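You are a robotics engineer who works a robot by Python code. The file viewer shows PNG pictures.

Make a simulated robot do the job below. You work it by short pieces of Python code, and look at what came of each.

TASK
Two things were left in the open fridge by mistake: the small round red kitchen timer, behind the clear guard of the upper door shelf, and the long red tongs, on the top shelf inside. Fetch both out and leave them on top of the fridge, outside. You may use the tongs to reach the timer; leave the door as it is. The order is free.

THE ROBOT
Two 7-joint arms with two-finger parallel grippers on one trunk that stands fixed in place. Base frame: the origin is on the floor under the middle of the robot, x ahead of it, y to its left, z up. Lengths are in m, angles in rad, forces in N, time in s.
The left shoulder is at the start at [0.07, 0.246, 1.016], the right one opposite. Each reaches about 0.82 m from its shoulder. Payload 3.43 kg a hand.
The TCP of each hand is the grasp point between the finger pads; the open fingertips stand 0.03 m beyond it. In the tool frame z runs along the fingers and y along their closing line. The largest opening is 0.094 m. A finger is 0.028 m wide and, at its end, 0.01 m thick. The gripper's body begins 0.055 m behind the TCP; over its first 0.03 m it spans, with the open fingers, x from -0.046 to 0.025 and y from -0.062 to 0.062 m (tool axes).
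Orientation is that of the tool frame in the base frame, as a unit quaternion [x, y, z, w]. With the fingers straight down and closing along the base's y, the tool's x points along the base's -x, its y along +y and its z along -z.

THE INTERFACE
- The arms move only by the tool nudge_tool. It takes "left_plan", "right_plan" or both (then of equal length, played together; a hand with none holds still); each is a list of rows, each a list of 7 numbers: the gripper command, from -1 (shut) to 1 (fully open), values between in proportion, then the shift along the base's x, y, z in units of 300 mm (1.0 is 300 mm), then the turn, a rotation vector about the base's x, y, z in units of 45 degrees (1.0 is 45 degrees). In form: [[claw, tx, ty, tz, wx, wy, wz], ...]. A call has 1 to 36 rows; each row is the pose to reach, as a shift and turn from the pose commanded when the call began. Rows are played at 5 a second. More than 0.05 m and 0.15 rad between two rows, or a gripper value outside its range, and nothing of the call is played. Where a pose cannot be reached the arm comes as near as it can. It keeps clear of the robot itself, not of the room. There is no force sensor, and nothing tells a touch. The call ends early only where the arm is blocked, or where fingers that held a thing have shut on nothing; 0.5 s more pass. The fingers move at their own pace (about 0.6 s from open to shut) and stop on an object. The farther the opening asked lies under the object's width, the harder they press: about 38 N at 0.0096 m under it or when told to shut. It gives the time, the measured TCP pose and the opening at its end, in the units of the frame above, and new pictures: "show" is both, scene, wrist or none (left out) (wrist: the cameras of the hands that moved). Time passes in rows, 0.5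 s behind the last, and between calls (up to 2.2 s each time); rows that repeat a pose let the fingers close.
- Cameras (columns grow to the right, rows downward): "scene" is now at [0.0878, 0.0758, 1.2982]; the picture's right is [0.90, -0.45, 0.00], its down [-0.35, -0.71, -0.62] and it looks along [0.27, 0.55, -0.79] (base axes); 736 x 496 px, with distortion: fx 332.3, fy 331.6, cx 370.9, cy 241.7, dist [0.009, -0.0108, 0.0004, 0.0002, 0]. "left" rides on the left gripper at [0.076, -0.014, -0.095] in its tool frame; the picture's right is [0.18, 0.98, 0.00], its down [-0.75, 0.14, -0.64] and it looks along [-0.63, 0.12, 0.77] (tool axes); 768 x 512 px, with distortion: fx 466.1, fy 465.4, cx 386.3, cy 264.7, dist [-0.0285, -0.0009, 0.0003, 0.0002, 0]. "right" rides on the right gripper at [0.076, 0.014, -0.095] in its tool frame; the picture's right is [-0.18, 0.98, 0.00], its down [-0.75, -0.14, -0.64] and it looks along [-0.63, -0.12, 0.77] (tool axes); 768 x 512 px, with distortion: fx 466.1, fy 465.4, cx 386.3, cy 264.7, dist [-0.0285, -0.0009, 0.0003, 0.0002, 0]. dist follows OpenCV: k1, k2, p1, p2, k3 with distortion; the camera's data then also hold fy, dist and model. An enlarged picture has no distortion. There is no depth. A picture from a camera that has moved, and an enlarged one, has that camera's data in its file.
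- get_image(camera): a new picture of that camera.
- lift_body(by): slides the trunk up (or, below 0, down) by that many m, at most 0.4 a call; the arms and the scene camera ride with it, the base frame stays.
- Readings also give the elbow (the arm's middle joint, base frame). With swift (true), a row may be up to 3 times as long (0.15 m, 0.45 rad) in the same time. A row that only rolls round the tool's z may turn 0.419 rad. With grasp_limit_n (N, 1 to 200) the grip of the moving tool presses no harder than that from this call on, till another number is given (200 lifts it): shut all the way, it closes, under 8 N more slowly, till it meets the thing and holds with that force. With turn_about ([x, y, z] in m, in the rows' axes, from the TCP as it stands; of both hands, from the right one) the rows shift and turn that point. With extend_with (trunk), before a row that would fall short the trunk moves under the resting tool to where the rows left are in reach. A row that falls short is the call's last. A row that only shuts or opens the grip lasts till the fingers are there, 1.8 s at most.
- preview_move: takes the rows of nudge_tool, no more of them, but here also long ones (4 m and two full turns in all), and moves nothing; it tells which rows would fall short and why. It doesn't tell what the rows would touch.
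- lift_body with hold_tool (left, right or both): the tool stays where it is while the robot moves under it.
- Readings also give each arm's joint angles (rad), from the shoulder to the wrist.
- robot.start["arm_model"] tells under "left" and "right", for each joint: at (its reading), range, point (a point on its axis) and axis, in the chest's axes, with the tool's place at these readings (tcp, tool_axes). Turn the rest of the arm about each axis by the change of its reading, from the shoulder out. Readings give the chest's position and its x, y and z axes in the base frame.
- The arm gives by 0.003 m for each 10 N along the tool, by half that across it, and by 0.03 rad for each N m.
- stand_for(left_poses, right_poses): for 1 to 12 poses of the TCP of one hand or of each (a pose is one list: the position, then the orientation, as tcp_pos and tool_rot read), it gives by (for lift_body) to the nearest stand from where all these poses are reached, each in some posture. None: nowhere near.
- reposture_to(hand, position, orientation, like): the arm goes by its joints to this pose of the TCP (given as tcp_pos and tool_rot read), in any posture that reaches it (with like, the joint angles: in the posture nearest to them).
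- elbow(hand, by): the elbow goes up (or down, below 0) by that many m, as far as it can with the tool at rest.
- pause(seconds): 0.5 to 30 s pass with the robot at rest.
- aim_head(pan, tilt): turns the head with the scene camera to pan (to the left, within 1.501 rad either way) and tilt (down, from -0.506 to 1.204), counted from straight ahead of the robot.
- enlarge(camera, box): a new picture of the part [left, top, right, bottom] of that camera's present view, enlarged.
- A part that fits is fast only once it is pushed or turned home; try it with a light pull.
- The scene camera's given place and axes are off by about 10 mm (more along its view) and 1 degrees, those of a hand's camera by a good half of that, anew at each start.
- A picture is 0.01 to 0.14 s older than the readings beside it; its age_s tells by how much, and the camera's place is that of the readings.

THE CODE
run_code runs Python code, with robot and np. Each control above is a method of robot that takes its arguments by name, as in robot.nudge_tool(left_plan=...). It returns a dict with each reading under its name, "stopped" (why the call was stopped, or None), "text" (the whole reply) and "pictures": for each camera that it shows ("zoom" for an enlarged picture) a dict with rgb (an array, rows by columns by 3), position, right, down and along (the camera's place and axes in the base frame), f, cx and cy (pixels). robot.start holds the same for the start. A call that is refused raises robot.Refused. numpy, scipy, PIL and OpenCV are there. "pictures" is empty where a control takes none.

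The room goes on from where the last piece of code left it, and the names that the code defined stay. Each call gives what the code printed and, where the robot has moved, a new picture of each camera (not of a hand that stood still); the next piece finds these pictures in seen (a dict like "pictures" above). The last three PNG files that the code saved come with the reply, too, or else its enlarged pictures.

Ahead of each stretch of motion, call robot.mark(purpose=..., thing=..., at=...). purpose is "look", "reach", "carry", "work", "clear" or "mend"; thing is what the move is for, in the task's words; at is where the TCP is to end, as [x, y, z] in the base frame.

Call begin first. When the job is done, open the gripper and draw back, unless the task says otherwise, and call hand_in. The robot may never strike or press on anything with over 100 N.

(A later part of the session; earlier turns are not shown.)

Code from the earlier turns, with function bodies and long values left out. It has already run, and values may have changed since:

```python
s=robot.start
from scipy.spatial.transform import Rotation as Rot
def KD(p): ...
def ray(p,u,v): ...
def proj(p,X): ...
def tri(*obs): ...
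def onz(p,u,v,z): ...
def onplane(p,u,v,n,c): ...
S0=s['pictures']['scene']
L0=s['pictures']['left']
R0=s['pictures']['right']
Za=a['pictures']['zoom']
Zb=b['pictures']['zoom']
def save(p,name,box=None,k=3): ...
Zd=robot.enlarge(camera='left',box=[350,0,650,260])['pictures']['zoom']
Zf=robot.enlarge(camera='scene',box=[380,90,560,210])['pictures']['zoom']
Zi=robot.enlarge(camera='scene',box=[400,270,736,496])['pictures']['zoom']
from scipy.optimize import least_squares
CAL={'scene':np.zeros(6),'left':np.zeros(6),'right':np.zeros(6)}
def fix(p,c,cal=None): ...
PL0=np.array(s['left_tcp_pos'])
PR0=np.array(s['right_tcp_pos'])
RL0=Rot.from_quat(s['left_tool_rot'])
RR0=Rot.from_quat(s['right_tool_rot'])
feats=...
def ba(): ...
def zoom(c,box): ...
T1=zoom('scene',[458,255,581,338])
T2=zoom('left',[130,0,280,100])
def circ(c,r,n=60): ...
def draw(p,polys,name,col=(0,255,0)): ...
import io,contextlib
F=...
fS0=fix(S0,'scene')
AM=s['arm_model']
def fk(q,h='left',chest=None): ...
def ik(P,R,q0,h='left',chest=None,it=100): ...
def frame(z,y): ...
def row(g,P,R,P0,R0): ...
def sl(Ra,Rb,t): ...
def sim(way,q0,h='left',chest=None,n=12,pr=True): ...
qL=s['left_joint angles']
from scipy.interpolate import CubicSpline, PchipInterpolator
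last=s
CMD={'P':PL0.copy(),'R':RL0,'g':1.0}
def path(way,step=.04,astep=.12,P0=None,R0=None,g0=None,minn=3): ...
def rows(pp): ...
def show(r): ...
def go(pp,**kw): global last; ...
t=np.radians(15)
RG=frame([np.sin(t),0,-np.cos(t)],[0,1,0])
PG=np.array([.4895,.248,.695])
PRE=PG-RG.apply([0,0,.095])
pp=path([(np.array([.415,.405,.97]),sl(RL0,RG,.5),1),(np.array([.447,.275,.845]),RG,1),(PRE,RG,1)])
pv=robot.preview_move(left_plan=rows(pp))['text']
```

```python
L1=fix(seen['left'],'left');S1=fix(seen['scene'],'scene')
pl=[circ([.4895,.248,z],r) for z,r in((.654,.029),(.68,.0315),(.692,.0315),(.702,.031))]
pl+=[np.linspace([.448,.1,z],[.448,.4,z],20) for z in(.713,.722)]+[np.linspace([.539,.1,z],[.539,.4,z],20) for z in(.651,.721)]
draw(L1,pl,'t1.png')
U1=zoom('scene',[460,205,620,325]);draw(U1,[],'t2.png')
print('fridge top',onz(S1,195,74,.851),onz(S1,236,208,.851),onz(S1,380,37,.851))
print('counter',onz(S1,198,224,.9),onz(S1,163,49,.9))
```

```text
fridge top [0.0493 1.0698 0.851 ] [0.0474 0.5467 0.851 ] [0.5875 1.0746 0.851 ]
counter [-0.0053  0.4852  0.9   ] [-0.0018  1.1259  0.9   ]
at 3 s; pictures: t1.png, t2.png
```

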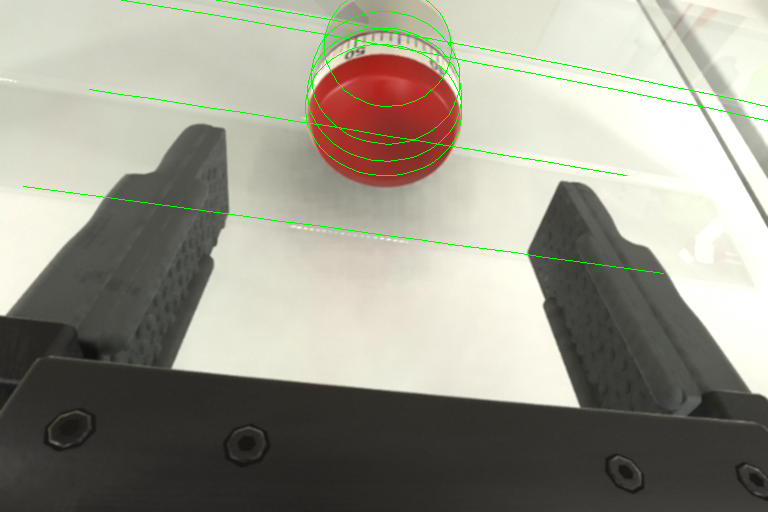

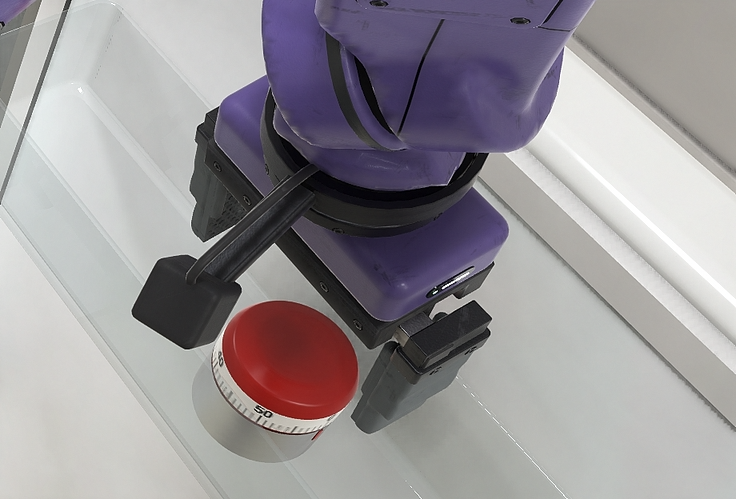

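```python
PG=np.array([.4905,.248,.695])
robot.mark(purpose='reach',thing='kitchen timer',at=PG.tolist())
pp=path([(PG,RG,1)],step=.028)
pp+=[(PG,RG,-1)]
print(len(pp),robot.preview_move(left_plan=rows(pp))['text'])
go(pp,grasp_limit_n=20)
```

```text
7 every row is in reach
clock: 6.6
left_tcp_pos: [0.4895, 0.2479, 0.6953]
left_tool_rot: [0.0, 0.991, -0.001, 0.131]
left_gripper_width: 0.0633
left_joint angles: [2.297, -0.056, -0.037, 1.976, 0.805, -0.096, -0.719]
left_elbow: [0.3061, 0.233, 1.1866]
right_tcp_pos: [0.4793, 0.097, 1.1]
right_tool_rot: [0.0, 1.0, 0.001, 0.0]
right_gripper_width: 0.0941
right_joint angles: [2.309, -0.215, 1.271, 0.773, 1.585, 2.248, -2.979]
right_elbow: [0.2786, -0.1573, 1.1969]
left joints allow a turn about the tool's z of: [4.363, -4.189]
trunk travel left (down, up): [-0.596, 0.244]
chest position: [0.0, 0.0013, 1.0149]
chest axes: [[1.0, -0.0001, -0.0002], [0.0001, 1.0, -0.0001], [0.0002, 0.0001, 1.0]]
head pan, tilt: [1.108, 0.908]
err [-0.001  -0.0001  0.0003] [-0.002  -0.0011 -0.0003]
at 7 s; pictures: scene, left
```

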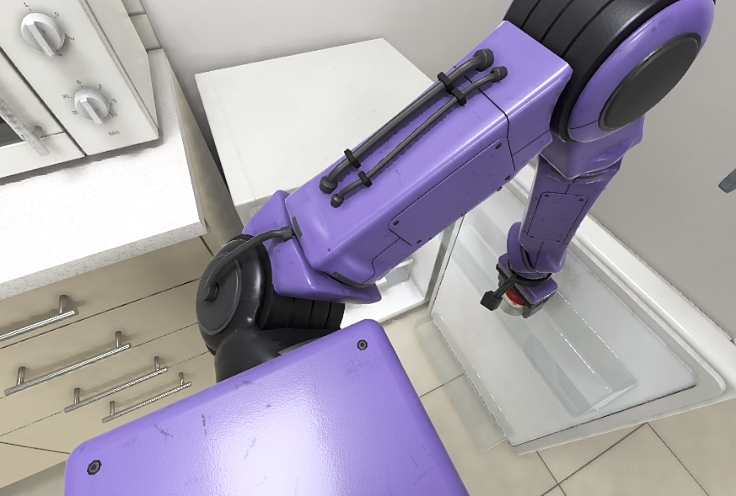

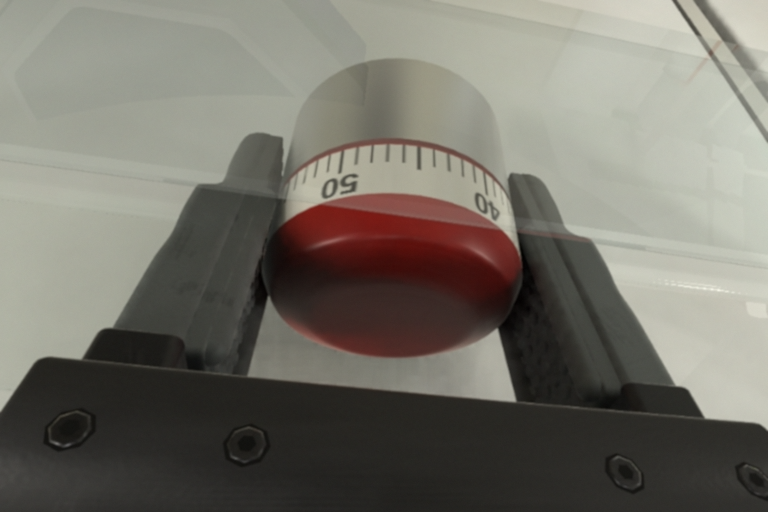

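```python
L2=fix(seen['left'],'left');S2=fix(seen['scene'],'scene')
obs=[(L2,392,58),(L2,350,66),(L2,440,68),(L2,318,88),(L2,475,95),(U1,262,462),(U1,215,441),(U1,193,398),(U1,300,451),(T2,385,23),(T2,470,52),(T2,535,130)]
def r_(x): return [np.linalg.norm(onz(p,u,v,x[2])[:2]-x[:2])-x[3] for p,u,v in obs]
o=least_squares(r_,[.49,.248,.654,.03]);print(o.x,o.fun)
ZB=o.x[2]
PP=np.array([.47,.66,.8505+(.6953-ZB)])
way=[(PG+[-.002,0,.085],RG,-1),(np.array([.46,.38,.915]),RG,-1),(np.array([.46,.52,.955]),RG,-1),(PP+[0,0,.03],RG,-1)]
pp=path(way,step=.038)
sim([(w[0],w[1]) for w in way]+[(PP,RG)],last['left_joint angles'])
pp+=[(PP+[0,0,h],RG,-1) for h in(.018,.009,.003,0)]
print(len(pp),robot.preview_move(left_plan=rows(pp))['text'])
print(np.array([p[0] for p in pp]))
```

```text
[0.4907 0.2477 0.6517 0.0289] [-0.     -0.0001 -0.     -0.0003 -0.0001  0.0001  0.0002  0.0001  0.0001  0.0002 -0.0002  0.0001]
[0.4885 0.248  0.78  ] q [ 2.56 -0.21 -0.1   2.06  0.85 -0.36 -0.55] err 0.0001 elb [0.251 0.19  1.236] wr [0.439 0.248 0.963]
[0.46  0.38  0.915] q [ 2.86 -0.11 -0.46  2.06  0.72 -0.8  -0.55] err 0.0000 elb [0.176 0.23  1.286] wr [0.411 0.38  1.099]
[0.46  0.52  0.955] q [ 2.79  0.15 -0.7   1.72  0.64 -1.04 -0.62] err 0.0000 elb [0.188 0.309 1.274] wr [0.411 0.52  1.139]
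[0.47   0.66   0.9241] q [ 2.56  0.52 -0.74  1.2   0.63 -1.22 -0.67] err 0.0000 elb [0.219 0.41  1.205] wr [0.421 0.66  1.108]
[0.47   0.66   0.8941] q [ 2.53  0.55 -0.72  1.23  0.63 -1.14 -0.72] err 0.0000 elb [0.225 0.415 1.196] wr [0.421 0.66  1.078]
22 every row is in reach
[[0.4905 0.248  0.7074]
 [0.4901 0.248  0.7322]
 [0.4889 0.248  0.7694]
 [0.4858 0.2536 0.8057]
 [0.4793 0.2733 0.8365]
 [0.4722 0.2991 0.8624]
 [0.4658 0.3281 0.8847]
 [0.4611 0.3595 0.9043]
 [0.46   0.3927 0.9209]
 [0.46   0.4271 0.9352]
 [0.46   0.4625 0.9466]
 [0.46   0.4991 0.9537]
 [0.4602 0.5362 0.9546]
 [0.4619 0.5732 0.9509]
 [0.4648 0.6094 0.9429]
 [0.4675 0.6366 0.934 ]
 [0.4693 0.6533 0.9271]
 [0.47   0.66   0.9241]
 [0.47   0.66   0.9121]
 [0.47   0.66   0.9031]
 [0.47   0.66   0.8971]
 [0.47   0.66   0.8941]]
at 7 s; pictures: scene
```

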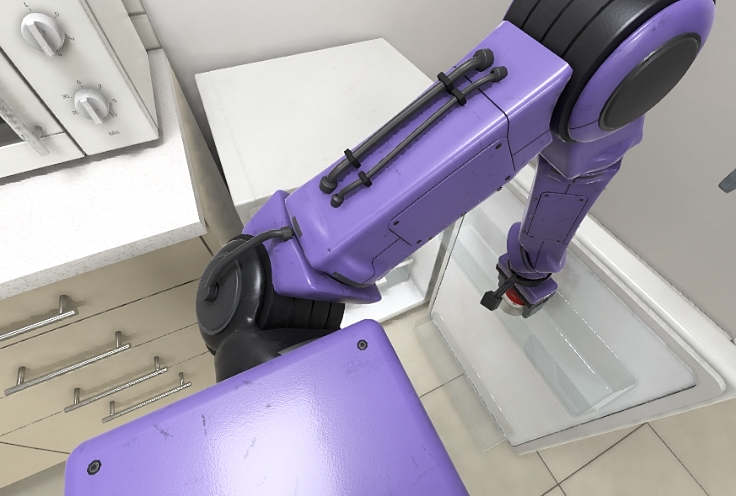

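```python
robot.mark(purpose='carry',thing='kitchen timer',at=PP.tolist())
go(pp)
```

```text
clock: 11.5
left_tcp_pos: [0.4697, 0.6604, 0.8938]
left_tool_rot: [0.0, 0.991, -0.001, 0.131]
left_gripper_width: 0.0634
left_joint angles: [2.517, 0.539, -0.735, 1.223, 0.654, -1.143, -0.731]
left_elbow: [0.226, 0.41, 1.1947]
right_tcp_pos: [0.4792, 0.0974, 1.1]
right_tool_rot: [0.0, 1.0, 0.001, 0.0]
right_gripper_width: 0.0941
right_joint angles: [2.307, -0.211, 1.272, 0.78, 1.585, 2.244, -2.974]
right_elbow: [0.281, -0.1577, 1.1943]
left joints allow a turn about the tool's z of: [3.142, -3.84]
trunk travel left (down, up): [-0.596, 0.244]
chest position: [0.0, 0.0015, 1.0159]
chest axes: [[1.0, 0.0, -0.0002], [0.0, 1.0, -0.0003], [0.0002, 0.0003, 1.0]]
head pan, tilt: [1.108, 0.908]
err [-0.0003  0.0004 -0.0003] [-0.002  -0.0011 -0.0003]
at 12 s; pictures: scene, left
```

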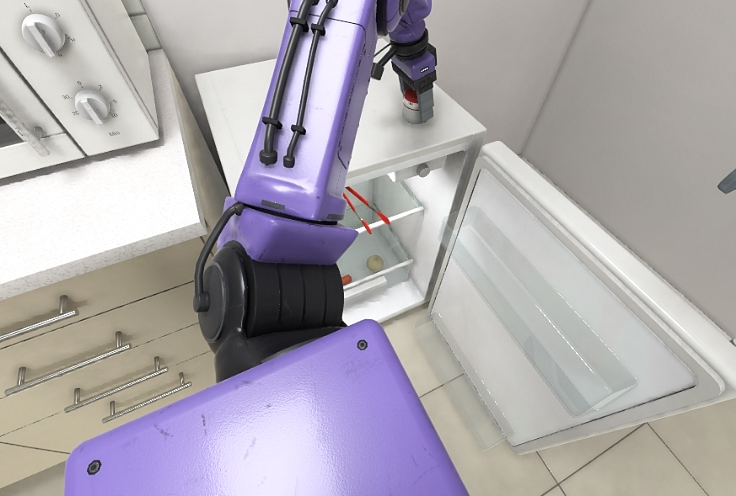

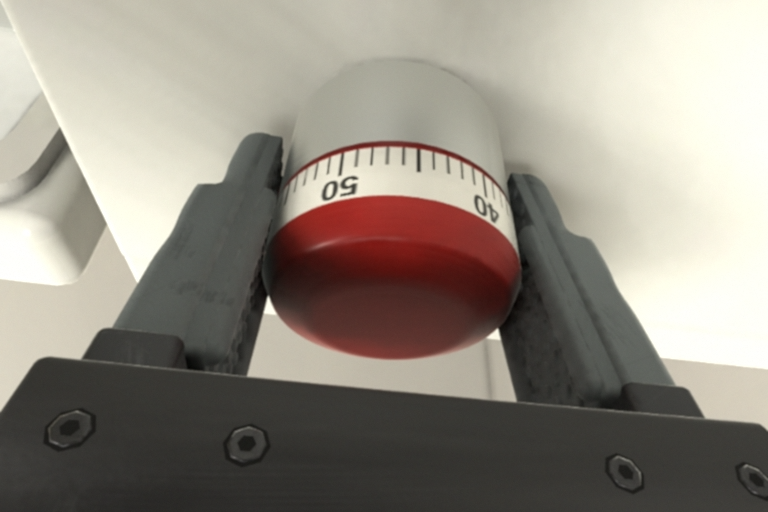

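```python
L3=fix(seen['left'],'left');S3=fix(seen['scene'],'scene')
V1=zoom('scene',[345,35,485,135]);V2=zoom('scene',[315,160,438,243]);V3=zoom('scene',[130,130,330,300])
```

```text
at 12 s; pictures: 034_zoom.png, 035_zoom.png, 036_zoom.png
```

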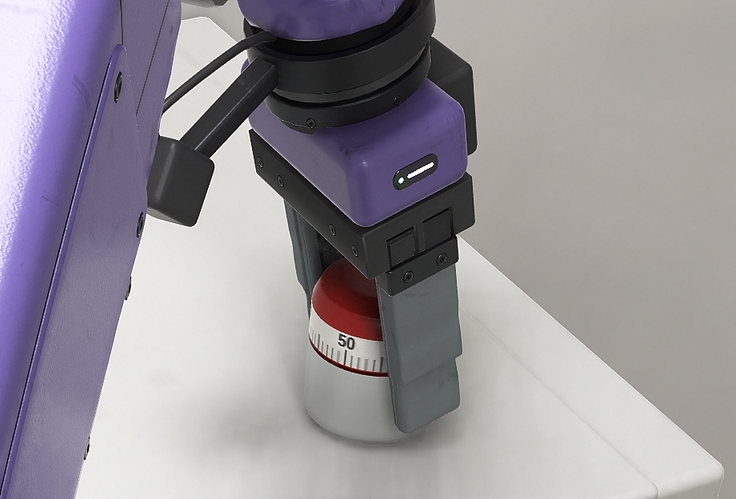

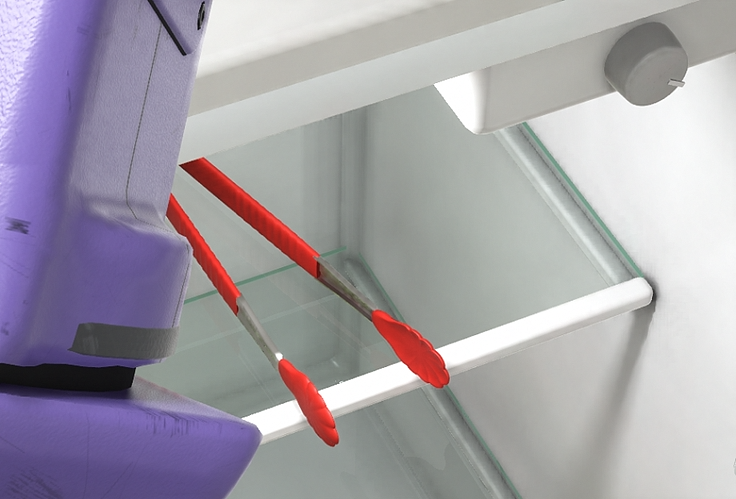

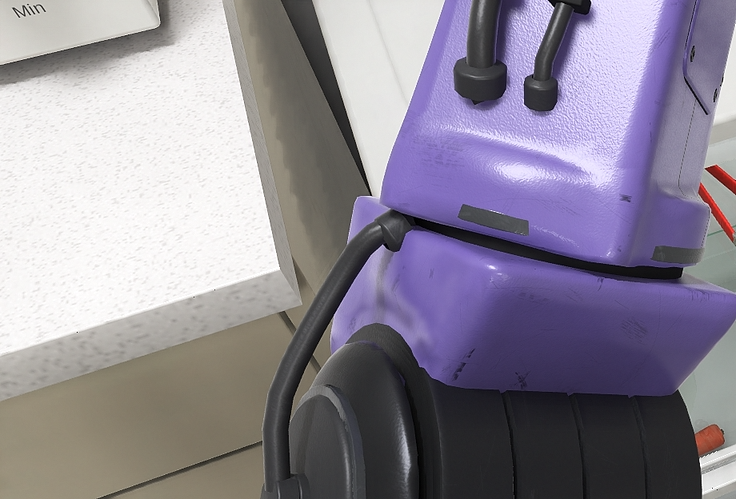

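```python
print('box corner',onplane(V2,478,133,[0,1,0],.577),onplane(V2,478,133,[0,1,0],.585))
print('shelf end',onplane(V2,648,283,[1,0,0],.546))
print('ceiling edge',onplane(V2,180,164,[0,1,0],.555),onplane(V2,600,33,[0,1,0],.555))
for uv in[(443,385),(377,315),(322,268),(195,162),(334,443),(281,363),(238,305),(170,205)]: print(uv,onz(V2,*uv,.53))
def boxd(X,lo,hi): return np.linalg.norm(np.maximum(0,np.maximum(np.array(lo)-X,X-np.array(hi))),axis=-1)
OBS={'roof':([.048,.555,.806],[.589,1.07,.851]),'thermo':([.385,.557,.745],[.548,.72,.81]),'lwall':([.048,.555,0],[.09,1.07,.85]),'rwall':([.547,.555,0],[.589,1.07,.85]),
'door':([.538,-.025,.05],[.595,.52,.85]),'dshelf':([.446,.03,.645],[.54,.463,.723]),'counter':([-1,.48,0],[0,1.12,.9])}
def clear(q,chest):
    P,R,pts,ax=fk(q,'left',chest)
    fa=np.linspace(pts[5]+ax[4]*.33,pts[5],30);ua=np.linspace(pts[1],pts[3],20);ha=np.linspace(pts[5],P,20)
    return {k:(round(boxd(ua,*b).min(),3),round(boxd(fa,*b).min(),3),round(boxd(ha,*b).min(),3)) for k,b in OBS.items()}
def Rt(pitch,yaw):
    p=np.radians(pitch);return Rot.from_euler('z',yaw,degrees=True)*frame([0,np.cos(p),-np.sin(p)],[1,0,0])
RT=Rt(50,5)
q1=sim([(PP+[-.015,0,.075],RG),(np.array([.42,.56,.98]),sl(RG,RT,.5)),(np.array([.375,.485,.90]),RT)],last['left_joint angles'])
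for d in(.25,.31,.4,.48):
    ch=np.array([0,.0014,1.0154-d]);print('d',d)
    q=q1
    for P in([.372,.62,.58],[.365,.72,.585],[.357,.785,.55]):
        q=sim([(np.array(P),RT)],q,chest=ch);c=clear(q,ch);print('   ',{k:float(min(v)) for k,v in c.items()})
```

```text
box corner [0.3822 0.577  0.7576] [0.3871 0.585  0.7491]
shelf end [0.546  0.6641 0.5168]
ceiling edge [0.2534 0.555  0.8119] [0.4162 0.555  0.8106]
(443, 385) [0.4111 0.6377 0.53  ]
(377, 315) [0.4021 0.6932 0.53  ]
(322, 268) [0.3907 0.7345 0.53  ]
(195, 162) [0.362  0.8347 0.53  ]
(334, 443) [0.3469 0.6274 0.53  ]
(281, 363) [0.3448 0.6845 0.53  ]
(238, 305) [0.3411 0.7292 0.53  ]
(170, 205) [0.3372 0.8101 0.53  ]
[0.455  0.66   0.9691] q [ 2.65  0.48 -0.8   1.2   0.66 -1.32 -0.64] err 0.0001 elb [0.206 0.4   1.223] wr [0.406 0.66  1.153]
[0.42 0.56 0.98] q [ 2.73  0.04 -0.74  1.67  0.31 -1.15 -1.1 ] err 0.0000 elb [0.204 0.28  1.272] wr [0.427 0.506 1.162]
[0.375 0.485 0.9  ] q [ 2.68 -0.36 -0.56  2.2  -0.14 -0.59 -1.44] err 0.0000 elb [0.216 0.16  1.251] wr [0.386 0.363 1.046]
d 0.25
[0.372 0.62  0.58 ] q [ 2.35  0.01 -0.79  1.94 -0.32 -0.3  -1.57] err 0.0000 elb [0.29  0.271 0.955] wr [0.383 0.498 0.726]
    {'roof': 0.096, 'thermo': 0.058, 'lwall': 0.282, 'rwall': 0.169, 'door': 0.155, 'dshelf': 0.072, 'counter': 0.243}
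[0.365 0.72  0.585] q [ 2.35  0.31 -0.85  1.66 -0.38 -0.36 -1.7 ] err 0.0000 elb [0.274 0.358 0.941] wr [0.376 0.598 0.73 ]
    {'roof': 0.023, 'thermo': 0.014, 'lwall': 0.255, 'rwall': 0.171, 'door': 0.179, 'dshelf': 0.135, 'counter': 0.238}
[0.357 0.785 0.55 ] q [ 2.25  0.54 -0.82  1.4  -0.4  -0.38 -1.76] err 0.0002 elb [0.266 0.416 0.899] wr [0.368 0.663 0.696]
    {'roof': 0.006, 'thermo': 0.034, 'lwall': 0.221, 'rwall': 0.179, 'door': 0.208, 'dshelf': 0.166, 'counter': 0.222}
d 0.31
[0.372 0.62  0.58 ] q [ 2.53 -0.01 -0.8   1.95 -0.31 -0.45 -1.62] err 0.0000 elb [0.253 0.266 0.931] wr [0.383 0.498 0.725]
    {'roof': 0.097, 'thermo': 0.058, 'lwall': 0.282, 'rwall': 0.169, 'door': 0.155, 'dshelf': 0.073, 'counter': 0.243}
[0.365 0.72  0.585] q [ 2.51  0.28 -0.88  1.66 -0.36 -0.5  -1.75] err 0.0002 elb [0.245 0.35  0.914] wr [0.376 0.598 0.73 ]
    {'roof': 0.029, 'thermo': 0.015, 'lwall': 0.24, 'rwall': 0.171, 'door': 0.18, 'dshelf': 0.137, 'counter': 0.236}
[0.357 0.785 0.55 ] q [ 2.42  0.51 -0.87  1.43 -0.38 -0.49 -1.82] err 0.0001 elb [0.244 0.408 0.875] wr [0.368 0.663 0.695]
    {'roof': 0.017, 'thermo': 0.039, 'lwall': 0.211, 'rwall': 0.179, 'door': 0.214, 'dshelf': 0.167, 'counter': 0.219}
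d 0.4
[0.372 0.62  0.58 ] q [ 2.74 -0.04 -0.81  1.89 -0.26 -0.71 -1.68] err 0.0000 elb [0.201 0.259 0.875] wr [0.383 0.498 0.725]
    {'roof': 0.098, 'thermo': 0.058, 'lwall': 0.272, 'rwall': 0.169, 'door': 0.155, 'dshelf': 0.073, 'counter': 0.243}
[0.365 0.72  0.585] q [ 2.7   0.24 -0.9   1.6  -0.3  -0.74 -1.81] err 0.0002 elb [0.204 0.339 0.857] wr [0.376 0.598 0.73 ]
    {'roof': 0.042, 'thermo': 0.017, 'lwall': 0.218, 'rwall': 0.171, 'door': 0.18, 'dshelf': 0.138, 'counter': 0.231}
[0.357 0.785 0.55 ] q [ 2.62  0.45 -0.91  1.39 -0.33 -0.7  -1.88] err 0.0001 elb [0.211 0.395 0.823] wr [0.368 0.663 0.695]
    {'roof': 0.04, 'thermo': 0.047, 'lwall': 0.189, 'rwall': 0.179, 'door': 0.219, 'dshelf': 0.171, 'counter': 0.211}
d 0.48
[0.372 0.62  0.58 ] q [ 2.87 -0.05 -0.81  1.76 -0.18 -0.96 -1.73] err 0.0000 elb [0.166 0.256 0.81 ] wr [0.383 0.498 0.725]
    {'roof': 0.098, 'thermo': 0.058, 'lwall': 0.259, 'rwall': 0.169, 'door': 0.155, 'dshelf': 0.073, 'counter': 0.243}
[0.365 0.72  0.585] q [ 2.81  0.23 -0.89  1.47 -0.23 -0.98 -1.85] err 0.0002 elb [0.177 0.335 0.792] wr [0.376 0.598 0.73 ]
    {'roof': 0.057, 'thermo': 0.017, 'lwall': 0.204, 'rwall': 0.171, 'door': 0.18, 'dshelf': 0.139, 'counter': 0.224}
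[0.357 0.785 0.55 ] q [ 2.74  0.43 -0.91  1.28 -0.27 -0.92 -1.92] err 0.0001 elb [0.187 0.388 0.762] wr [0.368 0.663 0.695]
    {'roof': 0.068, 'thermo': 0.052, 'lwall': 0.174, 'rwall': 0.179, 'door': 0.221, 'dshelf': 0.175, 'counter': 0.202}
at 12 s; pictures: none, as the robot has not moved
```

```python
RT=Rt(43,0)
w1=[(PP+[-.015,0,.07],RG),(np.array([.42,.585,1.0]),sl(RG,RT,.45)),(np.array([.36,.49,1.0]),RT)]
q1=sim(w1,last['left_joint angles'])
w2=[([.365,.62,.59],RT),([.365,.70,.565],RT),([.362,.77,.548],RT),([.358,.76,.563],RT),([.35,.62,.57],RT),([.35,.48,.57],RT),([.35,.35,.57],RT)]
for d in(.4,):
    ch=np.array([0,.0014,1.0154-d]);print('d',d)
    q=q1
    for P,R in w2:
        q=sim([(np.array(P),R)],q,chest=ch);c=clear(q,ch);print('   ',{k:float(min(v)) for k,v in c.items()})
PR1=np.array([.44,-.16,1.10])
sim([(PR1,RR0)],last['right_joint angles'],h='right')
allw=w1+[(np.array(P)+[0,0,.4],R) for P,R in w2]
lp=[row(1,P,R,CMD['P'],CMD['R']) for P,R in allw]
rp=[row(1,PR0+(PR1-PR0)*min(1,(i+1)/3),RR0,PR0,RR0) for i in range(len(allw))]
print(robot.preview_move(left_plan=lp,right_plan=rp)['text'])
```

```text
[0.455  0.66   0.9641] q [ 2.64  0.48 -0.8   1.21  0.66 -1.31 -0.64] err 0.0001 elb [0.207 0.4   1.222] wr [0.406 0.66  1.148]
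[0.42  0.585 1.   ] q [ 2.73  0.07 -0.78  1.59  0.32 -1.19 -1.08] err 0.0000 elb [0.205 0.289 1.27 ] wr [0.425 0.527 1.181]
[0.36 0.49 1.  ] q [ 2.97 -0.4  -0.54  2.23 -0.31 -0.75 -1.44] err 0.0024 elb [0.142 0.148 1.279] wr [0.362 0.352 1.129]
d 0.4
[0.365 0.62  0.59 ] q [ 2.78 -0.09 -0.81  1.99 -0.52 -0.57 -1.57] err 0.0000 elb [0.191 0.243 0.88 ] wr [0.365 0.481 0.72 ]
    {'roof': 0.114, 'thermo': 0.073, 'lwall': 0.269, 'rwall': 0.182, 'door': 0.173, 'dshelf': 0.083, 'counter': 0.243}
[0.365 0.7   0.565] q [ 2.67  0.14 -0.89  1.79 -0.6  -0.49 -1.64] err 0.0001 elb [0.214 0.311 0.86 ] wr [0.365 0.561 0.694]
    {'roof': 0.084, 'thermo': 0.049, 'lwall': 0.237, 'rwall': 0.182, 'door': 0.178, 'dshelf': 0.119, 'counter': 0.241}
[0.362 0.77  0.548] q [ 2.62  0.36 -0.91  1.56 -0.62 -0.49 -1.72] err 0.0001 elb [0.216 0.372 0.834] wr [0.362 0.631 0.677]
    {'roof': 0.059, 'thermo': 0.059, 'lwall': 0.204, 'rwall': 0.185, 'door': 0.208, 'dshelf': 0.155, 'counter': 0.222}
[0.358 0.76  0.563] q [ 2.67  0.32 -0.92  1.6  -0.62 -0.51 -1.73] err 0.0000 elb [0.208 0.362 0.845] wr [0.358 0.621 0.693]
    {'roof': 0.054, 'thermo': 0.054, 'lwall': 0.203, 'rwall': 0.189, 'door': 0.206, 'dshelf': 0.155, 'counter': 0.223}
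[0.35 0.62 0.57] q [ 2.75 -0.1  -0.84  2.06 -0.56 -0.47 -1.56] err 0.0000 elb [0.199 0.239 0.876] wr [0.35  0.481 0.7  ]
    {'roof': 0.129, 'thermo': 0.092, 'lwall': 0.26, 'rwall': 0.197, 'door': 0.188, 'dshelf': 0.098, 'counter': 0.243}
[0.35 0.48 0.57] q [ 2.97 -0.4  -0.48  2.32 -0.41 -0.68 -1.32] err 0.0001 elb [0.143 0.147 0.879] wr [0.35  0.341 0.699]
    {'roof': 0.224, 'thermo': 0.184, 'lwall': 0.271, 'rwall': 0.211, 'door': 0.188, 'dshelf': 0.096, 'counter': 0.243}
[0.35 0.35 0.57] q [ 2.97 -0.4  -0.05  2.22 -0.26 -1.09 -0.87] err 0.0518 elb [0.145 0.136 0.873] wr [0.398 0.22  0.669]
    {'roof': 0.325, 'thermo': 0.281, 'lwall': 0.308, 'rwall': 0.253, 'door': 0.14, 'dshelf': 0.048, 'counter': 0.243}
[ 0.44 -0.16  1.1 ] q [ 2.55  0.66  1.14  1.65  1.57  2.16 -3.  ] err 0.0010 elb [ 0.218 -0.4    1.212] wr [ 0.439 -0.16   1.29 ]
left hand would fall short: row 3, 9, 10 (row 3: the arm would meet the robot's body; short by 0.01 m and 0.087 rad; another posture of the arm reaches the last pose; with extend_with the robot looks for a place from which the rows are in reach)
at 12 s; pictures: scene
```

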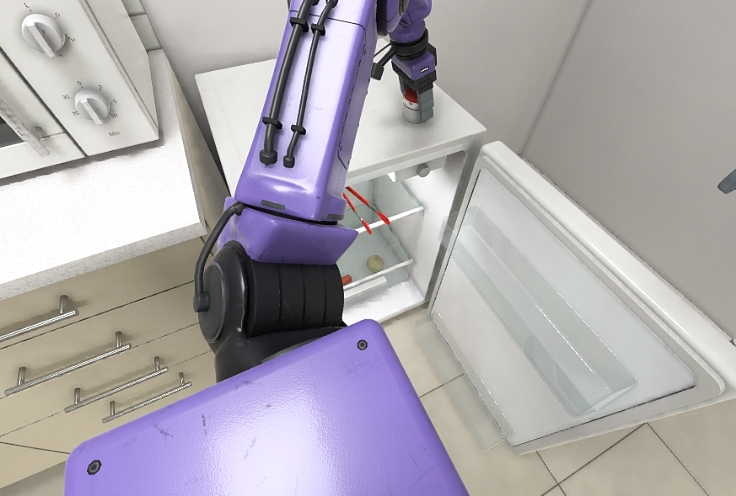

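```python
def swing(q,chest=None,sign=-1,n=200,pr=10):
    P,R,pts,ax=fk(q,'left',chest);Rr=Rot.from_matrix(R);rg=np.array(AM['left']['range']);out=[q]
    for k in range(n):
        p,r,pts,ax=fk(q,'left',chest);J=np.vstack([np.cross(ax,p-pts).T,ax.T]);nv=np.linalg.svd(J)[2][-1]
        dz=fk(q+1e-3*nv,'left',chest)[2][3][2]-pts[3][2]
        if abs(dz)<3e-6:break
        q2=q+.04*nv*np.sign(dz)*sign
        if (q2<rg[:,0]).any() or (q2>rg[:,1]).any():break
        q,e=ik(P,Rr,q2,'left',chest);out.append(q)
        if pr and k%pr==0: print(k+1,q.round(2),fk(q,'left',chest)[2][3].round(3))
    print('end',len(out),q.round(2),fk(q,'left',chest)[2][3].round(3))
    return out
RA=Rt(50,-35)
qa=sim([(PP+[-.015,0,.07],RG),(np.array([.37,.61,.98]),RA)],last['left_joint angles'])
sw=swing(qa)
```

```text
[0.455  0.66   0.9641] q [ 2.64  0.48 -0.8   1.21  0.66 -1.31 -0.64] err 0.0001 elb [0.207 0.4   1.222] wr [0.406 0.66  1.148]
[0.37 0.61 0.98] q [ 2.97  0.02 -0.88  2.08  0.16 -0.29 -3.  ] err 0.0070 elb [0.139 0.275 1.297] wr [0.307 0.508 1.124]
end 1 [ 2.97  0.02 -0.88  2.08  0.16 -0.29 -3.  ] [0.139 0.275 1.297]
at 12 s; pictures: none, as the robot has not moved
```

```python
rg=np.array(AM['left']['range']);rng=np.random.default_rng(0)
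RT=Rt(45,3);PT=np.array([.358,.785,.548])
def sols(P,R,ch,n=150):
    o=[]
    for _ in range(n):
        q,e=ik(P,R,rng.uniform(rg[:,0],rg[:,1]),'left',ch,it=60)
        if e<1e-3 and all(np.abs(q-x).max()>.25 for x in o):o.append(q)
    return sorted(o,key=lambda q:(np.sign(q[5]),q[2]))
for d in(.15,):
    ch=np.array([0,.0014,1.0154-d]);print('d',d)
    SS=sols(PT,RT,ch)
    for q in SS:
        c=clear(q,ch);print(q.round(2),fk(q,'left',ch)[2][3].round(2),{k:float(min(v)) for k,v in c.items() if min(v)<.15})
```

```text
d 0.15
[-1.14  1.58 -2.57  1.31 -1.99 -1.21 -0.98] [0.1  0.54 0.85] {'roof': 0.0, 'thermo': 0.064, 'lwall': 0.006, 'counter': 0.092}
[ 0.07  0.65 -2.52  1.31 -2.86 -1.55 -1.69] [0.11 0.44 0.65] {'roof': 0.124, 'thermo': 0.066, 'lwall': 0.093, 'counter': 0.112}
[ 0.47  0.31 -2.12  1.31  2.85 -1.33 -2.19] [0.2  0.36 0.63] {'roof': 0.124, 'thermo': 0.066}
[ 1.62  0.35 -0.96  1.31  1.17 -0.23 -2.83] [0.33 0.37 0.86] {'roof': 0.049, 'thermo': 0.021, 'dshelf': 0.108}
[ 1.69  0.39 -0.89  1.31  0.86 -0.17 -2.64] [0.33 0.38 0.88] {'roof': 0.041, 'thermo': 0.022, 'dshelf': 0.118}
[ 1.73  0.43 -0.85  1.31  0.51 -0.14 -2.37] [0.32 0.39 0.89] {'roof': 0.034, 'thermo': 0.024, 'dshelf': 0.125}
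[ 1.78  0.47 -0.8   1.31 -0.02 -0.13 -1.93] [0.32 0.4  0.9 ] {'roof': 0.027, 'thermo': 0.026, 'dshelf': 0.133}
[ 1.81  0.49 -0.77  1.31 -0.35 -0.13 -1.64] [0.31 0.4  0.9 ] {'roof': 0.022, 'thermo': 0.027, 'dshelf': 0.138}
[ 1.88  0.57 -0.69  1.31 -0.92 -0.2  -1.15] [0.3  0.42 0.92] {'roof': 0.011, 'thermo': 0.03}
[ 2.04  0.74 -0.54  1.31 -1.38 -0.4  -0.86] [0.26 0.45 0.93] {'roof': 0.0, 'thermo': 0.038}
[ 2.97  1.59 -0.36  1.31 -2.01 -1.23 -1.  ] [0.09 0.54 0.85] {'roof': 0.0, 'thermo': 0.064, 'lwall': 0.001, 'counter': 0.089}
[ 2.25  1.03 -0.32  1.31 -1.66 -0.73 -0.82] [0.2  0.5  0.93] {'roof': 0.0, 'thermo': 0.05, 'lwall': 0.144}
[ 2.46  1.5   0.04  1.31 -1.95 -1.16 -0.96] [0.11 0.54 0.86] {'roof': 0.0, 'thermo': 0.063, 'lwall': 0.023, 'counter': 0.099}
[ 2.82  1.93  0.19  1.31 -2.26 -1.45 -1.18] [0.07 0.52 0.77] {'roof': 0.051, 'thermo': 0.066, 'lwall': 0.0, 'counter': 0.06}
[ 2.1   1.56  0.47  1.31 -1.99 -1.21 -0.98] [0.1  0.54 0.85] {'roof': 0.0, 'thermo': 0.064, 'lwall': 0.007, 'counter': 0.093}
[ 1.58  1.56  1.    1.31 -2.   -1.21 -0.99] [0.1  0.54 0.85] {'roof': 0.0, 'thermo': 0.064, 'lwall': 0.005, 'counter': 0.092}
[ 1.2   1.56  1.38  1.31 -2.   -1.21 -0.99] [0.1  0.54 0.85] {'roof': 0.0, 'thermo': 0.064, 'lwall': 0.004, 'counter': 0.091}
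[ 0.83  1.56  1.76  1.31 -2.   -1.22 -0.99] [0.1  0.54 0.85] {'roof': 0.0, 'thermo': 0.064, 'lwall': 0.004, 'counter': 0.091}
[ 0.5   1.56  2.09  1.31 -2.   -1.22 -0.99] [0.1  0.54 0.85] {'roof': 0.0, 'thermo': 0.064, 'lwall': 0.003, 'counter': 0.091}
[ 0.13  1.56  2.47  1.31 -2.01 -1.22 -0.99] [0.1  0.54 0.85] {'roof': 0.0, 'thermo': 0.064, 'lwall': 0.003, 'counter': 0.09}
[-1.15  2.46  2.56  1.31 -1.28 -0.33 -0.9 ] [0.28 0.44 0.93] {'roof': 0.0, 'thermo': 0.035}
[-1.15  1.58 -2.56  1.31  0.48  1.21  1.49] [0.1  0.54 0.85] {'roof': 0.0, 'thermo': 0.064, 'lwall': 0.006, 'counter': 0.092}
[ 0.07  0.64 -2.52  1.31 -0.63  1.55  0.54] [0.11 0.44 0.65] {'roof': 0.124, 'thermo': 0.066, 'lwall': 0.093, 'counter': 0.113}
[ 0.49  0.3  -2.1   1.31 -1.05  1.31  0.19] [0.21 0.36 0.64] {'roof': 0.124, 'thermo': 0.066}
[ 0.98  0.16 -1.61  1.31 -1.38  0.89 -0.  ] [0.3  0.32 0.71] {'roof': 0.12, 'thermo': 0.066, 'dshelf': 0.101}
[ 1.46  0.26 -1.12  1.31 -1.76  0.41 -0.  ] [0.34 0.35 0.82] {'roof': 0.072, 'thermo': 0.025, 'dshelf': 0.089}
[ 1.64  0.36 -0.94  1.31 -2.13  0.22  0.22] [0.33 0.37 0.87] {'roof': 0.048, 'thermo': 0.021, 'dshelf': 0.11}
[ 1.74  0.44 -0.83  1.31 -2.85  0.13  0.83] [0.32 0.39 0.89] {'roof': 0.032, 'thermo': 0.024, 'dshelf': 0.128}
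[ 1.8   0.48 -0.78  1.31  2.84  0.13  1.34] [0.31 0.4  0.9 ] {'roof': 0.024, 'thermo': 0.027, 'dshelf': 0.136}
[ 1.84  0.52 -0.74  1.31  2.42  0.16  1.68] [0.31 0.41 0.91] {'roof': 0.017, 'thermo': 0.028, 'dshelf': 0.143}
[ 1.88  0.56 -0.7   1.31  2.17  0.19  1.86] [0.3  0.42 0.91] {'roof': 0.012, 'thermo': 0.03, 'dshelf': 0.149}
[ 1.93  0.62 -0.64  1.31  1.89  0.26  2.01] [0.29 0.43 0.92] {'roof': 0.004, 'thermo': 0.032}
[ 2.05  0.75 -0.52  1.31  1.53  0.42  2.08] [0.26 0.46 0.94] {'roof': 0.0, 'thermo': 0.038}
[ 2.17  0.91 -0.4   1.31  1.27  0.6   2.02] [0.22 0.48 0.94] {'roof': 0.0, 'thermo': 0.045}
[ 2.97  1.59 -0.36  1.31  0.45  1.23  1.47] [0.09 0.54 0.85] {'roof': 0.0, 'thermo': 0.064, 'lwall': 0.001, 'counter': 0.089}
[ 2.73  1.63 -0.08  1.31  0.4   1.26  1.43] [0.09 0.54 0.84] {'roof': 0.0, 'thermo': 0.064, 'lwall': 0.0, 'counter': 0.085}
[ 2.45  1.41 -0.05  1.31  0.65  1.09  1.63] [0.12 0.53 0.88] {'roof': 0.0, 'thermo': 0.061, 'lwall': 0.048, 'counter': 0.11}
[ 2.97  2.17  0.36  1.31 -0.24  1.54  0.87] [0.07 0.49 0.71] {'roof': 0.116, 'thermo': 0.066, 'lwall': 0.025, 'counter': 0.064}
[2.06 1.56 0.51 1.31 0.49 1.21 1.5 ] [0.1  0.54 0.85] {'roof': 0.0, 'thermo': 0.064, 'lwall': 0.007, 'counter': 0.093}
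[1.5  1.56 1.08 1.31 0.48 1.21 1.49] [0.1  0.54 0.85] {'roof': 0.0, 'thermo': 0.064, 'lwall': 0.005, 'counter': 0.092}
[1.23 1.56 1.36 1.31 0.47 1.22 1.48] [0.1  0.54 0.85] {'roof': 0.0, 'thermo': 0.064, 'lwall': 0.004, 'counter': 0.091}
[0.86 1.56 1.73 1.31 0.47 1.22 1.48] [0.1  0.54 0.85] {'roof': 0.0, 'thermo': 0.064, 'lwall': 0.004, 'counter': 0.091}
[0.35 1.56 2.25 1.31 0.46 1.22 1.48] [0.1  0.54 0.85] {'roof': 0.0, 'thermo': 0.064, 'lwall': 0.003, 'counter': 0.091}
[-1.14  2.45  2.57  1.31  1.67  0.34  2.08] [0.27 0.44 0.93] {'roof': 0.0, 'thermo': 0.036}
[0.03 1.56 2.57 1.31 0.46 1.22 1.47] [0.1  0.54 0.85] {'roof': 0.0, 'thermo': 0.064, 'lwall': 0.002, 'counter': 0.09}
at 12 s; pictures: none, as the robot has not moved
```

```python
d=.15;ch=np.array([0,.0014,1.0154-d])
qg,_=ik(PT,RT,[.3,.42,-2.3,1.31,-.85,1.45,.35],'left',ch)
q=qg
for P,R in [([.35,.70,.565],Rt(45,0)),([.33,.60,.57],Rt(45,-8)),([.31,.51,.575],Rt(45,-30)),([.31,.45,.59],Rt(45,-55)),([.31,.42,.60],Rt(45,-65))]:
    q=sim([(np.array(P),R)],q,chest=ch);c=clear(q,ch);print('   ',{k:float(min(v)) for k,v in c.items()})
print('pre-entry')
A=np.array([.43,.62,1.02])
qa=sim([(PP+[-.015,0,.07],RG),(A,RG)],last['left_joint angles'])
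for B,RB in(([.38,.48,.98],Rt(35,-55)),([.36,.48,.85],Rt(40,-50)),([.33,.48,.76],Rt(42,-40))):
    B=np.array(B)
    qb,e=ik(B,RB,[.2,.1,-2.5,2.1,-.6,1.6,0.]);print('B',B,qb.round(2),e)
    for t in np.linspace(0,1,11):
        q=qa+(qb-qa)*t;P,R,pts,ax=fk(q);c=clear(q,None)
        u=(B-A)/np.linalg.norm(B-A);dv=np.linalg.norm(P-A-u*np.clip((P-A)@u,0,np.linalg.norm(B-A)))
        print('  %.1f'%t,P.round(3),'z',R[:,2].round(2),'dev %.2f'%dv,'elb',pts[3].round(2),{k:float(min(v)) for k,v in c.items() if min(v)<.13})
```

```text
[0.35  0.7   0.565] q [ 0.13  0.24 -2.35  1.71 -0.95  1.66  0.22] err 0.0001 elb [0.126 0.338 0.595] wr [0.35  0.566 0.699]
    {'roof': 0.107, 'thermo': 0.057, 'lwall': 0.176, 'rwall': 0.197, 'door': 0.194, 'dshelf': 0.141, 'counter': 0.187}
[0.33 0.6  0.57] q [-0.08  0.02 -2.43  2.1  -0.97  1.74  0.13] err 0.0002 elb [0.07  0.273 0.576] wr [0.311 0.467 0.704]
    {'roof': 0.134, 'thermo': 0.116, 'lwall': 0.206, 'rwall': 0.217, 'door': 0.217, 'dshelf': 0.134, 'counter': 0.203}
[0.31  0.51  0.575] q [-0.4  -0.15 -2.52  2.43 -0.68  1.56 -0.02] err 0.0000 elb [-0.019  0.221  0.59 ] wr [0.243 0.394 0.709]
    {'roof': 0.185, 'thermo': 0.18, 'lwall': 0.213, 'rwall': 0.241, 'door': 0.228, 'dshelf': 0.157, 'counter': 0.204}
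[0.31 0.45 0.59] q [-0.57 -0.11 -2.52  2.51 -0.23  1.41 -0.28] err 0.0234 elb [-0.066  0.232  0.609] wr [0.213 0.387 0.711]
    {'roof': 0.193, 'thermo': 0.198, 'lwall': 0.206, 'rwall': 0.242, 'door': 0.215, 'dshelf': 0.141, 'counter': 0.181}
[0.31 0.42 0.6 ] q [-0.4  -0.33 -2.43  2.51 -0.14  1.5  -0.75] err 0.0410 elb [-0.02   0.173  0.599] wr [0.209 0.391 0.711]
    {'roof': 0.19, 'thermo': 0.204, 'lwall': 0.203, 'rwall': 0.242, 'door': 0.206, 'dshelf': 0.133, 'counter': 0.209}
pre-entry
[0.455  0.66   0.9641] q [ 2.64  0.48 -0.8   1.21  0.66 -1.31 -0.64] err 0.0001 elb [0.207 0.4   1.222] wr [0.406 0.66  1.148]
[0.43 0.62 1.02] q [ 2.81  0.32 -0.85  1.38  0.66 -1.36 -0.6 ] err 0.0001 elb [0.176 0.36  1.262] wr [0.381 0.62  1.203]
B [0.38 0.48 0.98] [ 0.06  0.64 -2.46  2.51 -0.53  2.49 -0.55] 0.008337616672145364
  0.0 [0.43 0.62 1.02] z [ 0.26  0.   -0.97] dev 0.00 elb [0.18 0.36 1.26] {}
  0.1 [0.353 0.701 0.901] z [ 0.01  0.24 -0.97] dev 0.16 elb [0.23 0.37 1.22] {'roof': 0.05, 'thermo': 0.097}
  0.2 [0.228 0.769 0.851] z [-0.29  0.49 -0.82] dev 0.30 elb [0.28 0.38 1.17] {'roof': 0.0}
  0.3 [0.104 0.815 0.881] z [-0.5   0.7  -0.51] dev 0.40 elb [0.3  0.39 1.11] {'roof': 0.03, 'lwall': 0.034, 'counter': 0.104}
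  0.4 [0.026 0.833 0.973] z [-0.52  0.85 -0.11] dev 0.46 elb [0.32 0.4  1.05] {'roof': 0.124, 'lwall': 0.125, 'counter': 0.078}
  0.5 [0.019 0.822 1.086] z [-0.34  0.91  0.23] dev 0.46 elb [0.31 0.41 0.98] {}
  0.6 [0.079 0.786 1.176] z [-0.01  0.92  0.4 ] dev 0.42 elb [0.29 0.42 0.93] {}
  0.7 [0.18  0.73  1.212] z [0.35 0.86 0.36] dev 0.33 elb [0.26 0.42 0.88] {'roof': 0.108}
  0.8 [0.286 0.657 1.183] z [0.63 0.77 0.13] dev 0.22 elb [0.21 0.43 0.84] {'roof': 0.098}
  0.9 [0.362 0.574 1.098] z [ 0.74  0.63 -0.22] dev 0.10 elb [0.16 0.43 0.81] {'roof': 0.098}
  1.0 [0.386 0.484 0.982] z [ 0.67  0.46 -0.58] dev 0.00 elb [0.11 0.44 0.8 ] {'roof': 0.097, 'lwall': 0.103, 'counter': 0.115}
B [0.36 0.48 0.85] [-0.2   0.22 -2.51  2.51 -0.53  1.98 -0.37] 0.02130005514503811
  0.0 [0.43 0.62 1.02] z [ 0.26  0.   -0.97] dev 0.00 elb [0.18 0.36 1.26] {}
  0.1 [0.354 0.693 0.909] z [-0.04  0.25 -0.97] dev 0.14 elb [0.24 0.36 1.22] {'roof': 0.058, 'thermo': 0.104}
  0.2 [0.241 0.756 0.869] z [-0.35  0.5  -0.79] dev 0.26 elb [0.29 0.36 1.17] {'roof': 0.018}
  0.3 [0.142 0.799 0.903] z [-0.54  0.7  -0.46] dev 0.35 elb [0.33 0.36 1.1 ] {'roof': 0.052, 'lwall': 0.074}
  0.4 [0.094 0.818 0.985] z [-0.53  0.85 -0.08] dev 0.39 elb [0.34 0.36 1.02] {'counter': 0.126}
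  0.5 [0.112 0.811 1.072] z [-0.31  0.92  0.24] dev 0.37 elb [0.33 0.35 0.95] {}
  0.6 [0.184 0.78  1.126] z [0.03 0.93 0.37] dev 0.31 elb [0.3  0.35 0.88] {'roof': 0.129}
  0.7 [0.277 0.728 1.122] z [0.37 0.88 0.29] dev 0.21 elb [0.26 0.34 0.81] {'roof': 0.124}
  0.8 [0.357 0.66  1.06 ] z [0.61 0.79 0.03] dev 0.09 elb [0.19 0.34 0.77] {}
  0.9 [0.394 0.58  0.958] z [ 0.69  0.65 -0.32] dev 0.01 elb [0.12 0.33 0.74] {'roof': 0.107}
  1.0 [0.376 0.492 0.847] z [ 0.57  0.48 -0.66] dev 0.02 elb [0.04 0.33 0.74] {'roof': 0.063, 'thermo': 0.075}
B [0.33 0.48 0.76] [-0.36 -0.18 -2.57  2.51 -0.63  1.55 -0.19] 0.0064755562636618896
  0.0 [0.43 0.62 1.02] z [ 0.26  0.   -0.97] dev 0.00 elb [0.18 0.36 1.26] {}
  0.1 [0.354 0.687 0.918] z [-0.09  0.26 -0.96] dev 0.12 elb [0.25 0.35 1.22] {'roof': 0.067, 'thermo': 0.113}
  0.2 [0.255 0.743 0.889] z [-0.41  0.51 -0.76] dev 0.23 elb [0.3  0.34 1.16] {'roof': 0.038}
  0.3 [0.179 0.78  0.924] z [-0.57  0.71 -0.41] dev 0.30 elb [0.34 0.33 1.09] {'roof': 0.073, 'lwall': 0.116}
  0.4 [0.157 0.795 0.992] z [-0.52  0.85 -0.03] dev 0.32 elb [0.35 0.31 1.01] {}
  0.5 [0.192 0.785 1.05 ] z [-0.28  0.93  0.25] dev 0.29 elb [0.34 0.3  0.92] {}
  0.6 [0.263 0.752 1.066] z [0.05 0.94 0.34] dev 0.22 elb [0.3  0.28 0.84] {'roof': 0.119}
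  0.7 [0.337 0.701 1.03 ] z [0.36 0.9  0.23] dev 0.12 elb [0.24 0.26 0.78] {'roof': 0.119}
  0.8 [0.383 0.636 0.95 ] z [ 0.56  0.83 -0.03] dev 0.05 elb [0.16 0.25 0.74] {'roof': 0.099}
  0.9 [0.383 0.562 0.85 ] z [ 0.6   0.71 -0.36] dev 0.03 elb [0.08 0.23 0.73] {'roof': 0.0, 'thermo': 0.04}
  1.0 [0.334 0.483 0.757] z [ 0.47  0.57 -0.67] dev 0.01 elb [-0.01  0.21  0.74] {'roof': 0.087, 'thermo': 0.089, 'dshelf': 0.118}
at 12 s; pictures: none, as the robot has not moved
```

```python
def boxlines(lo,hi,P,R):
    import itertools
    C=np.array(list(itertools.product(*zip(lo,hi))));L=[]
    for i in range(8):
        for j in range(i):
            if (C[i]!=C[j]).sum()==1:L.append(P+R.apply(C[[i,j]]))
    return L
Pn=np.array(last['left_tcp_pos']);Rn=Rot.from_quat(last['left_tool_rot'])
draw(V1,boxlines([-.025,-.06,-.075],[.025,.06,-.055],Pn,Rn)+boxlines([-.046,-.02,-.125],[-.025,.02,-.08],Pn,Rn),'t1.png')
RT=Rt(32,0)
w1=[(PP+[-.015,0,.07],RG),(np.array([.42,.585,.985]),sl(RG,RT,.45)),(np.array([.365,.49,.90]),RT)]
q1=sim(w1,last['left_joint angles'])
w2=[([.37,.62,.59],RT),([.368,.70,.565],RT),([.362,.76,.547],Rt(32,4)),([.358,.75,.562],Rt(32,4)),([.35,.62,.57],RT),([.35,.48,.57],RT),([.35,.33,.57],RT)]
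for d in(.3,):
    ch=np.array([0,.0014,1.0154-d]);print('d',d)
    q=q1
    for P,R in w2:
        q=sim([(np.array(P),R)],q,chest=ch);c=clear(q,ch);print('   ',{k:float(min(v)) for k,v in c.items()})
allw=w1+[(np.array(P)+[0,0,d],R) for P,R in w2]
print(robot.preview_move(left_plan=[row(1,P,R,CMD['P'],CMD['R']) for P,R in allw])['text'])
```

```text
[0.455  0.66   0.9641] q [ 2.64  0.48 -0.8   1.21  0.66 -1.31 -0.64] err 0.0001 elb [0.207 0.4   1.222] wr [0.406 0.66  1.148]
[0.42  0.585 0.985] q [ 2.66  0.01 -0.8   1.63  0.28 -1.1  -1.05] err 0.0000 elb [0.221 0.272 1.263] wr [0.432 0.512 1.16 ]
[0.365 0.49  0.9  ] q [ 2.65 -0.4  -0.43  2.32 -0.93 -0.6  -0.63] err 0.0000 elb [0.221 0.146 1.243] wr [0.365 0.329 1.001]
d 0.3
[0.37 0.62 0.59] q [ 2.39 -0.16 -0.79  2.08 -1.29 -0.34 -0.59] err 0.0000 elb [0.283 0.221 0.912] wr [0.37  0.459 0.691]
    {'roof': 0.149, 'thermo': 0.099, 'lwall': 0.28, 'rwall': 0.177, 'door': 0.168, 'dshelf': 0.076, 'counter': 0.243}
[0.368 0.7   0.565] q [ 2.19  0.02 -0.93  1.87 -1.52 -0.19 -0.46] err 0.0001 elb [0.315 0.277 0.869] wr [0.368 0.539 0.666]
    {'roof': 0.117, 'thermo': 0.075, 'lwall': 0.278, 'rwall': 0.179, 'door': 0.171, 'dshelf': 0.086, 'counter': 0.243}
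[0.362 0.76  0.547] q [ 2.19  0.27 -0.89  1.64 -1.32 -0.32 -0.69] err 0.0001 elb [0.303 0.347 0.858] wr [0.373 0.599 0.648]
    {'roof': 0.086, 'thermo': 0.05, 'lwall': 0.27, 'rwall': 0.174, 'door': 0.177, 'dshelf': 0.101, 'counter': 0.241}
[0.358 0.75  0.562] q [ 2.24  0.23 -0.9   1.7  -1.32 -0.32 -0.71] err 0.0000 elb [0.298 0.337 0.873] wr [0.369 0.589 0.663]
    {'roof': 0.082, 'thermo': 0.047, 'lwall': 0.267, 'rwall': 0.178, 'door': 0.179, 'dshelf': 0.104, 'counter': 0.242}
[0.35 0.62 0.57] q [ 2.24 -0.24 -0.88  2.14 -1.57 -0.18 -0.28] err 0.0000 elb [0.306 0.2   0.879] wr [0.35  0.459 0.671]
    {'roof': 0.165, 'thermo': 0.12, 'lwall': 0.26, 'rwall': 0.197, 'door': 0.188, 'dshelf': 0.096, 'counter': 0.243}
[0.35 0.48 0.57] q [ 2.6  -0.4  -0.39  2.37 -1.05 -0.59 -0.42] err 0.0001 elb [0.234 0.145 0.933] wr [0.35  0.319 0.671]
    {'roof': 0.24, 'thermo': 0.192, 'lwall': 0.271, 'rwall': 0.211, 'door': 0.188, 'dshelf': 0.096, 'counter': 0.243}
[0.35 0.33 0.57] q [ 2.82 -0.4   0.19  2.36 -0.57 -1.08 -0.28] err 0.0000 elb [0.18  0.129 0.958] wr [0.35  0.169 0.671]
    {'roof': 0.321, 'thermo': 0.289, 'lwall': 0.308, 'rwall': 0.299, 'door': 0.188, 'dshelf': 0.096, 'counter': 0.243}
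every row is in reach
at 12 s; pictures: scene, t1.png
```

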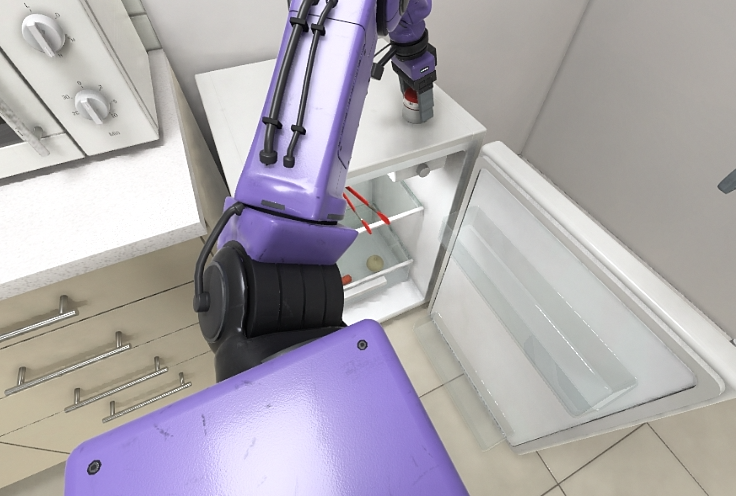

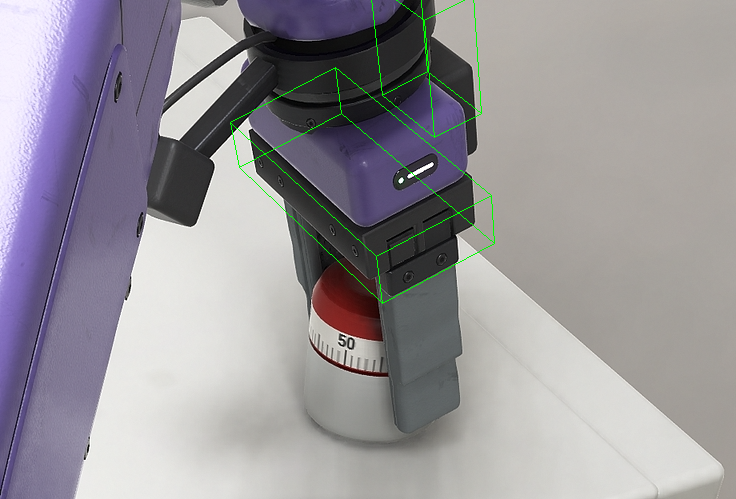

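```python
RT=Rt(34,0);PE=np.array([.355,.49,.90])
pp=[(PP,RG,.85)]+path([(PP+[-.012,0,.065],RG,.85),(np.array([.42,.585,.98]),sl(RG,RT,.45),.8),(PE,RT,.7)],step=.038,astep=.135)
pv=robot.preview_move(left_plan=rows(pp))['text'];print(len(pp),pv)
print(np.array([list(p[0])+[(p[1]*RG.inv()).magnitude()] for p in pp]))
if pv.startswith('every'):
    robot.mark(purpose='clear',thing='kitchen timer',at=PE.tolist())
    go(pp)
```

```text
20 every row is in reach
[[0.47   0.66   0.8941 0.    ]
 [0.4681 0.66   0.9062 0.    ]
 [0.4645 0.66   0.9306 0.    ]
 [0.4536 0.6583 0.9638 0.0197]
 [0.4457 0.647  0.971  0.1508]
 [0.4407 0.6356 0.9745 0.2819]
 [0.4364 0.6242 0.9767 0.4129]
 [0.4322 0.6128 0.9783 0.544 ]
 [0.4278 0.6014 0.9794 0.6751]
 [0.4226 0.5899 0.9799 0.8062]
 [0.4161 0.5783 0.9795 0.9373]
 [0.409  0.5666 0.9762 1.0683]
 [0.4015 0.5549 0.9702 1.1994]
 [0.3937 0.5431 0.9617 1.3305]
 [0.3856 0.5313 0.951  1.4616]
 [0.3771 0.5194 0.9382 1.5927]
 [0.3683 0.5075 0.9237 1.7238]
 [0.3614 0.4983 0.9115 1.8249]
 [0.3569 0.4924 0.9034 1.8885]
 [0.355  0.49   0.9    1.9148]]
clock: 17.2
left_tcp_pos: [0.3552, 0.4895, 0.8996]
left_tool_rot: [0.624, 0.627, 0.329, -0.331]
left_gripper_width: 0.0804
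left_joint angles: [2.777, -0.188, -0.361, 2.349, -1.089, -0.78, -0.483]
left_elbow: [0.1977, 0.2026, 1.2739]
right_tcp_pos: [0.4793, 0.0972, 1.1001]
right_tool_rot: [0.0, 1.0, 0.001, 0.0]
right_gripper_width: 0.0941
right_joint angles: [2.307, -0.213, 1.271, 0.775, 1.585, 2.248, -2.978]
right_elbow: [0.2797, -0.1555, 1.1964]
left joints allow a turn about the tool's z of: [2.793, -0.524]
trunk travel left (down, up): [-0.596, 0.244]
chest position: [0.0, 0.0014, 1.0151]
chest axes: [[1.0, 0.0, -0.0002], [0.0, 1.0, -0.0002], [0.0002, 0.0002, 1.0]]
head pan, tilt: [1.108, 0.908]
err [ 0.0002 -0.0005 -0.0004] [-0.0065  0.0005  0.0051]
at 17 s; pictures: scene, left
```

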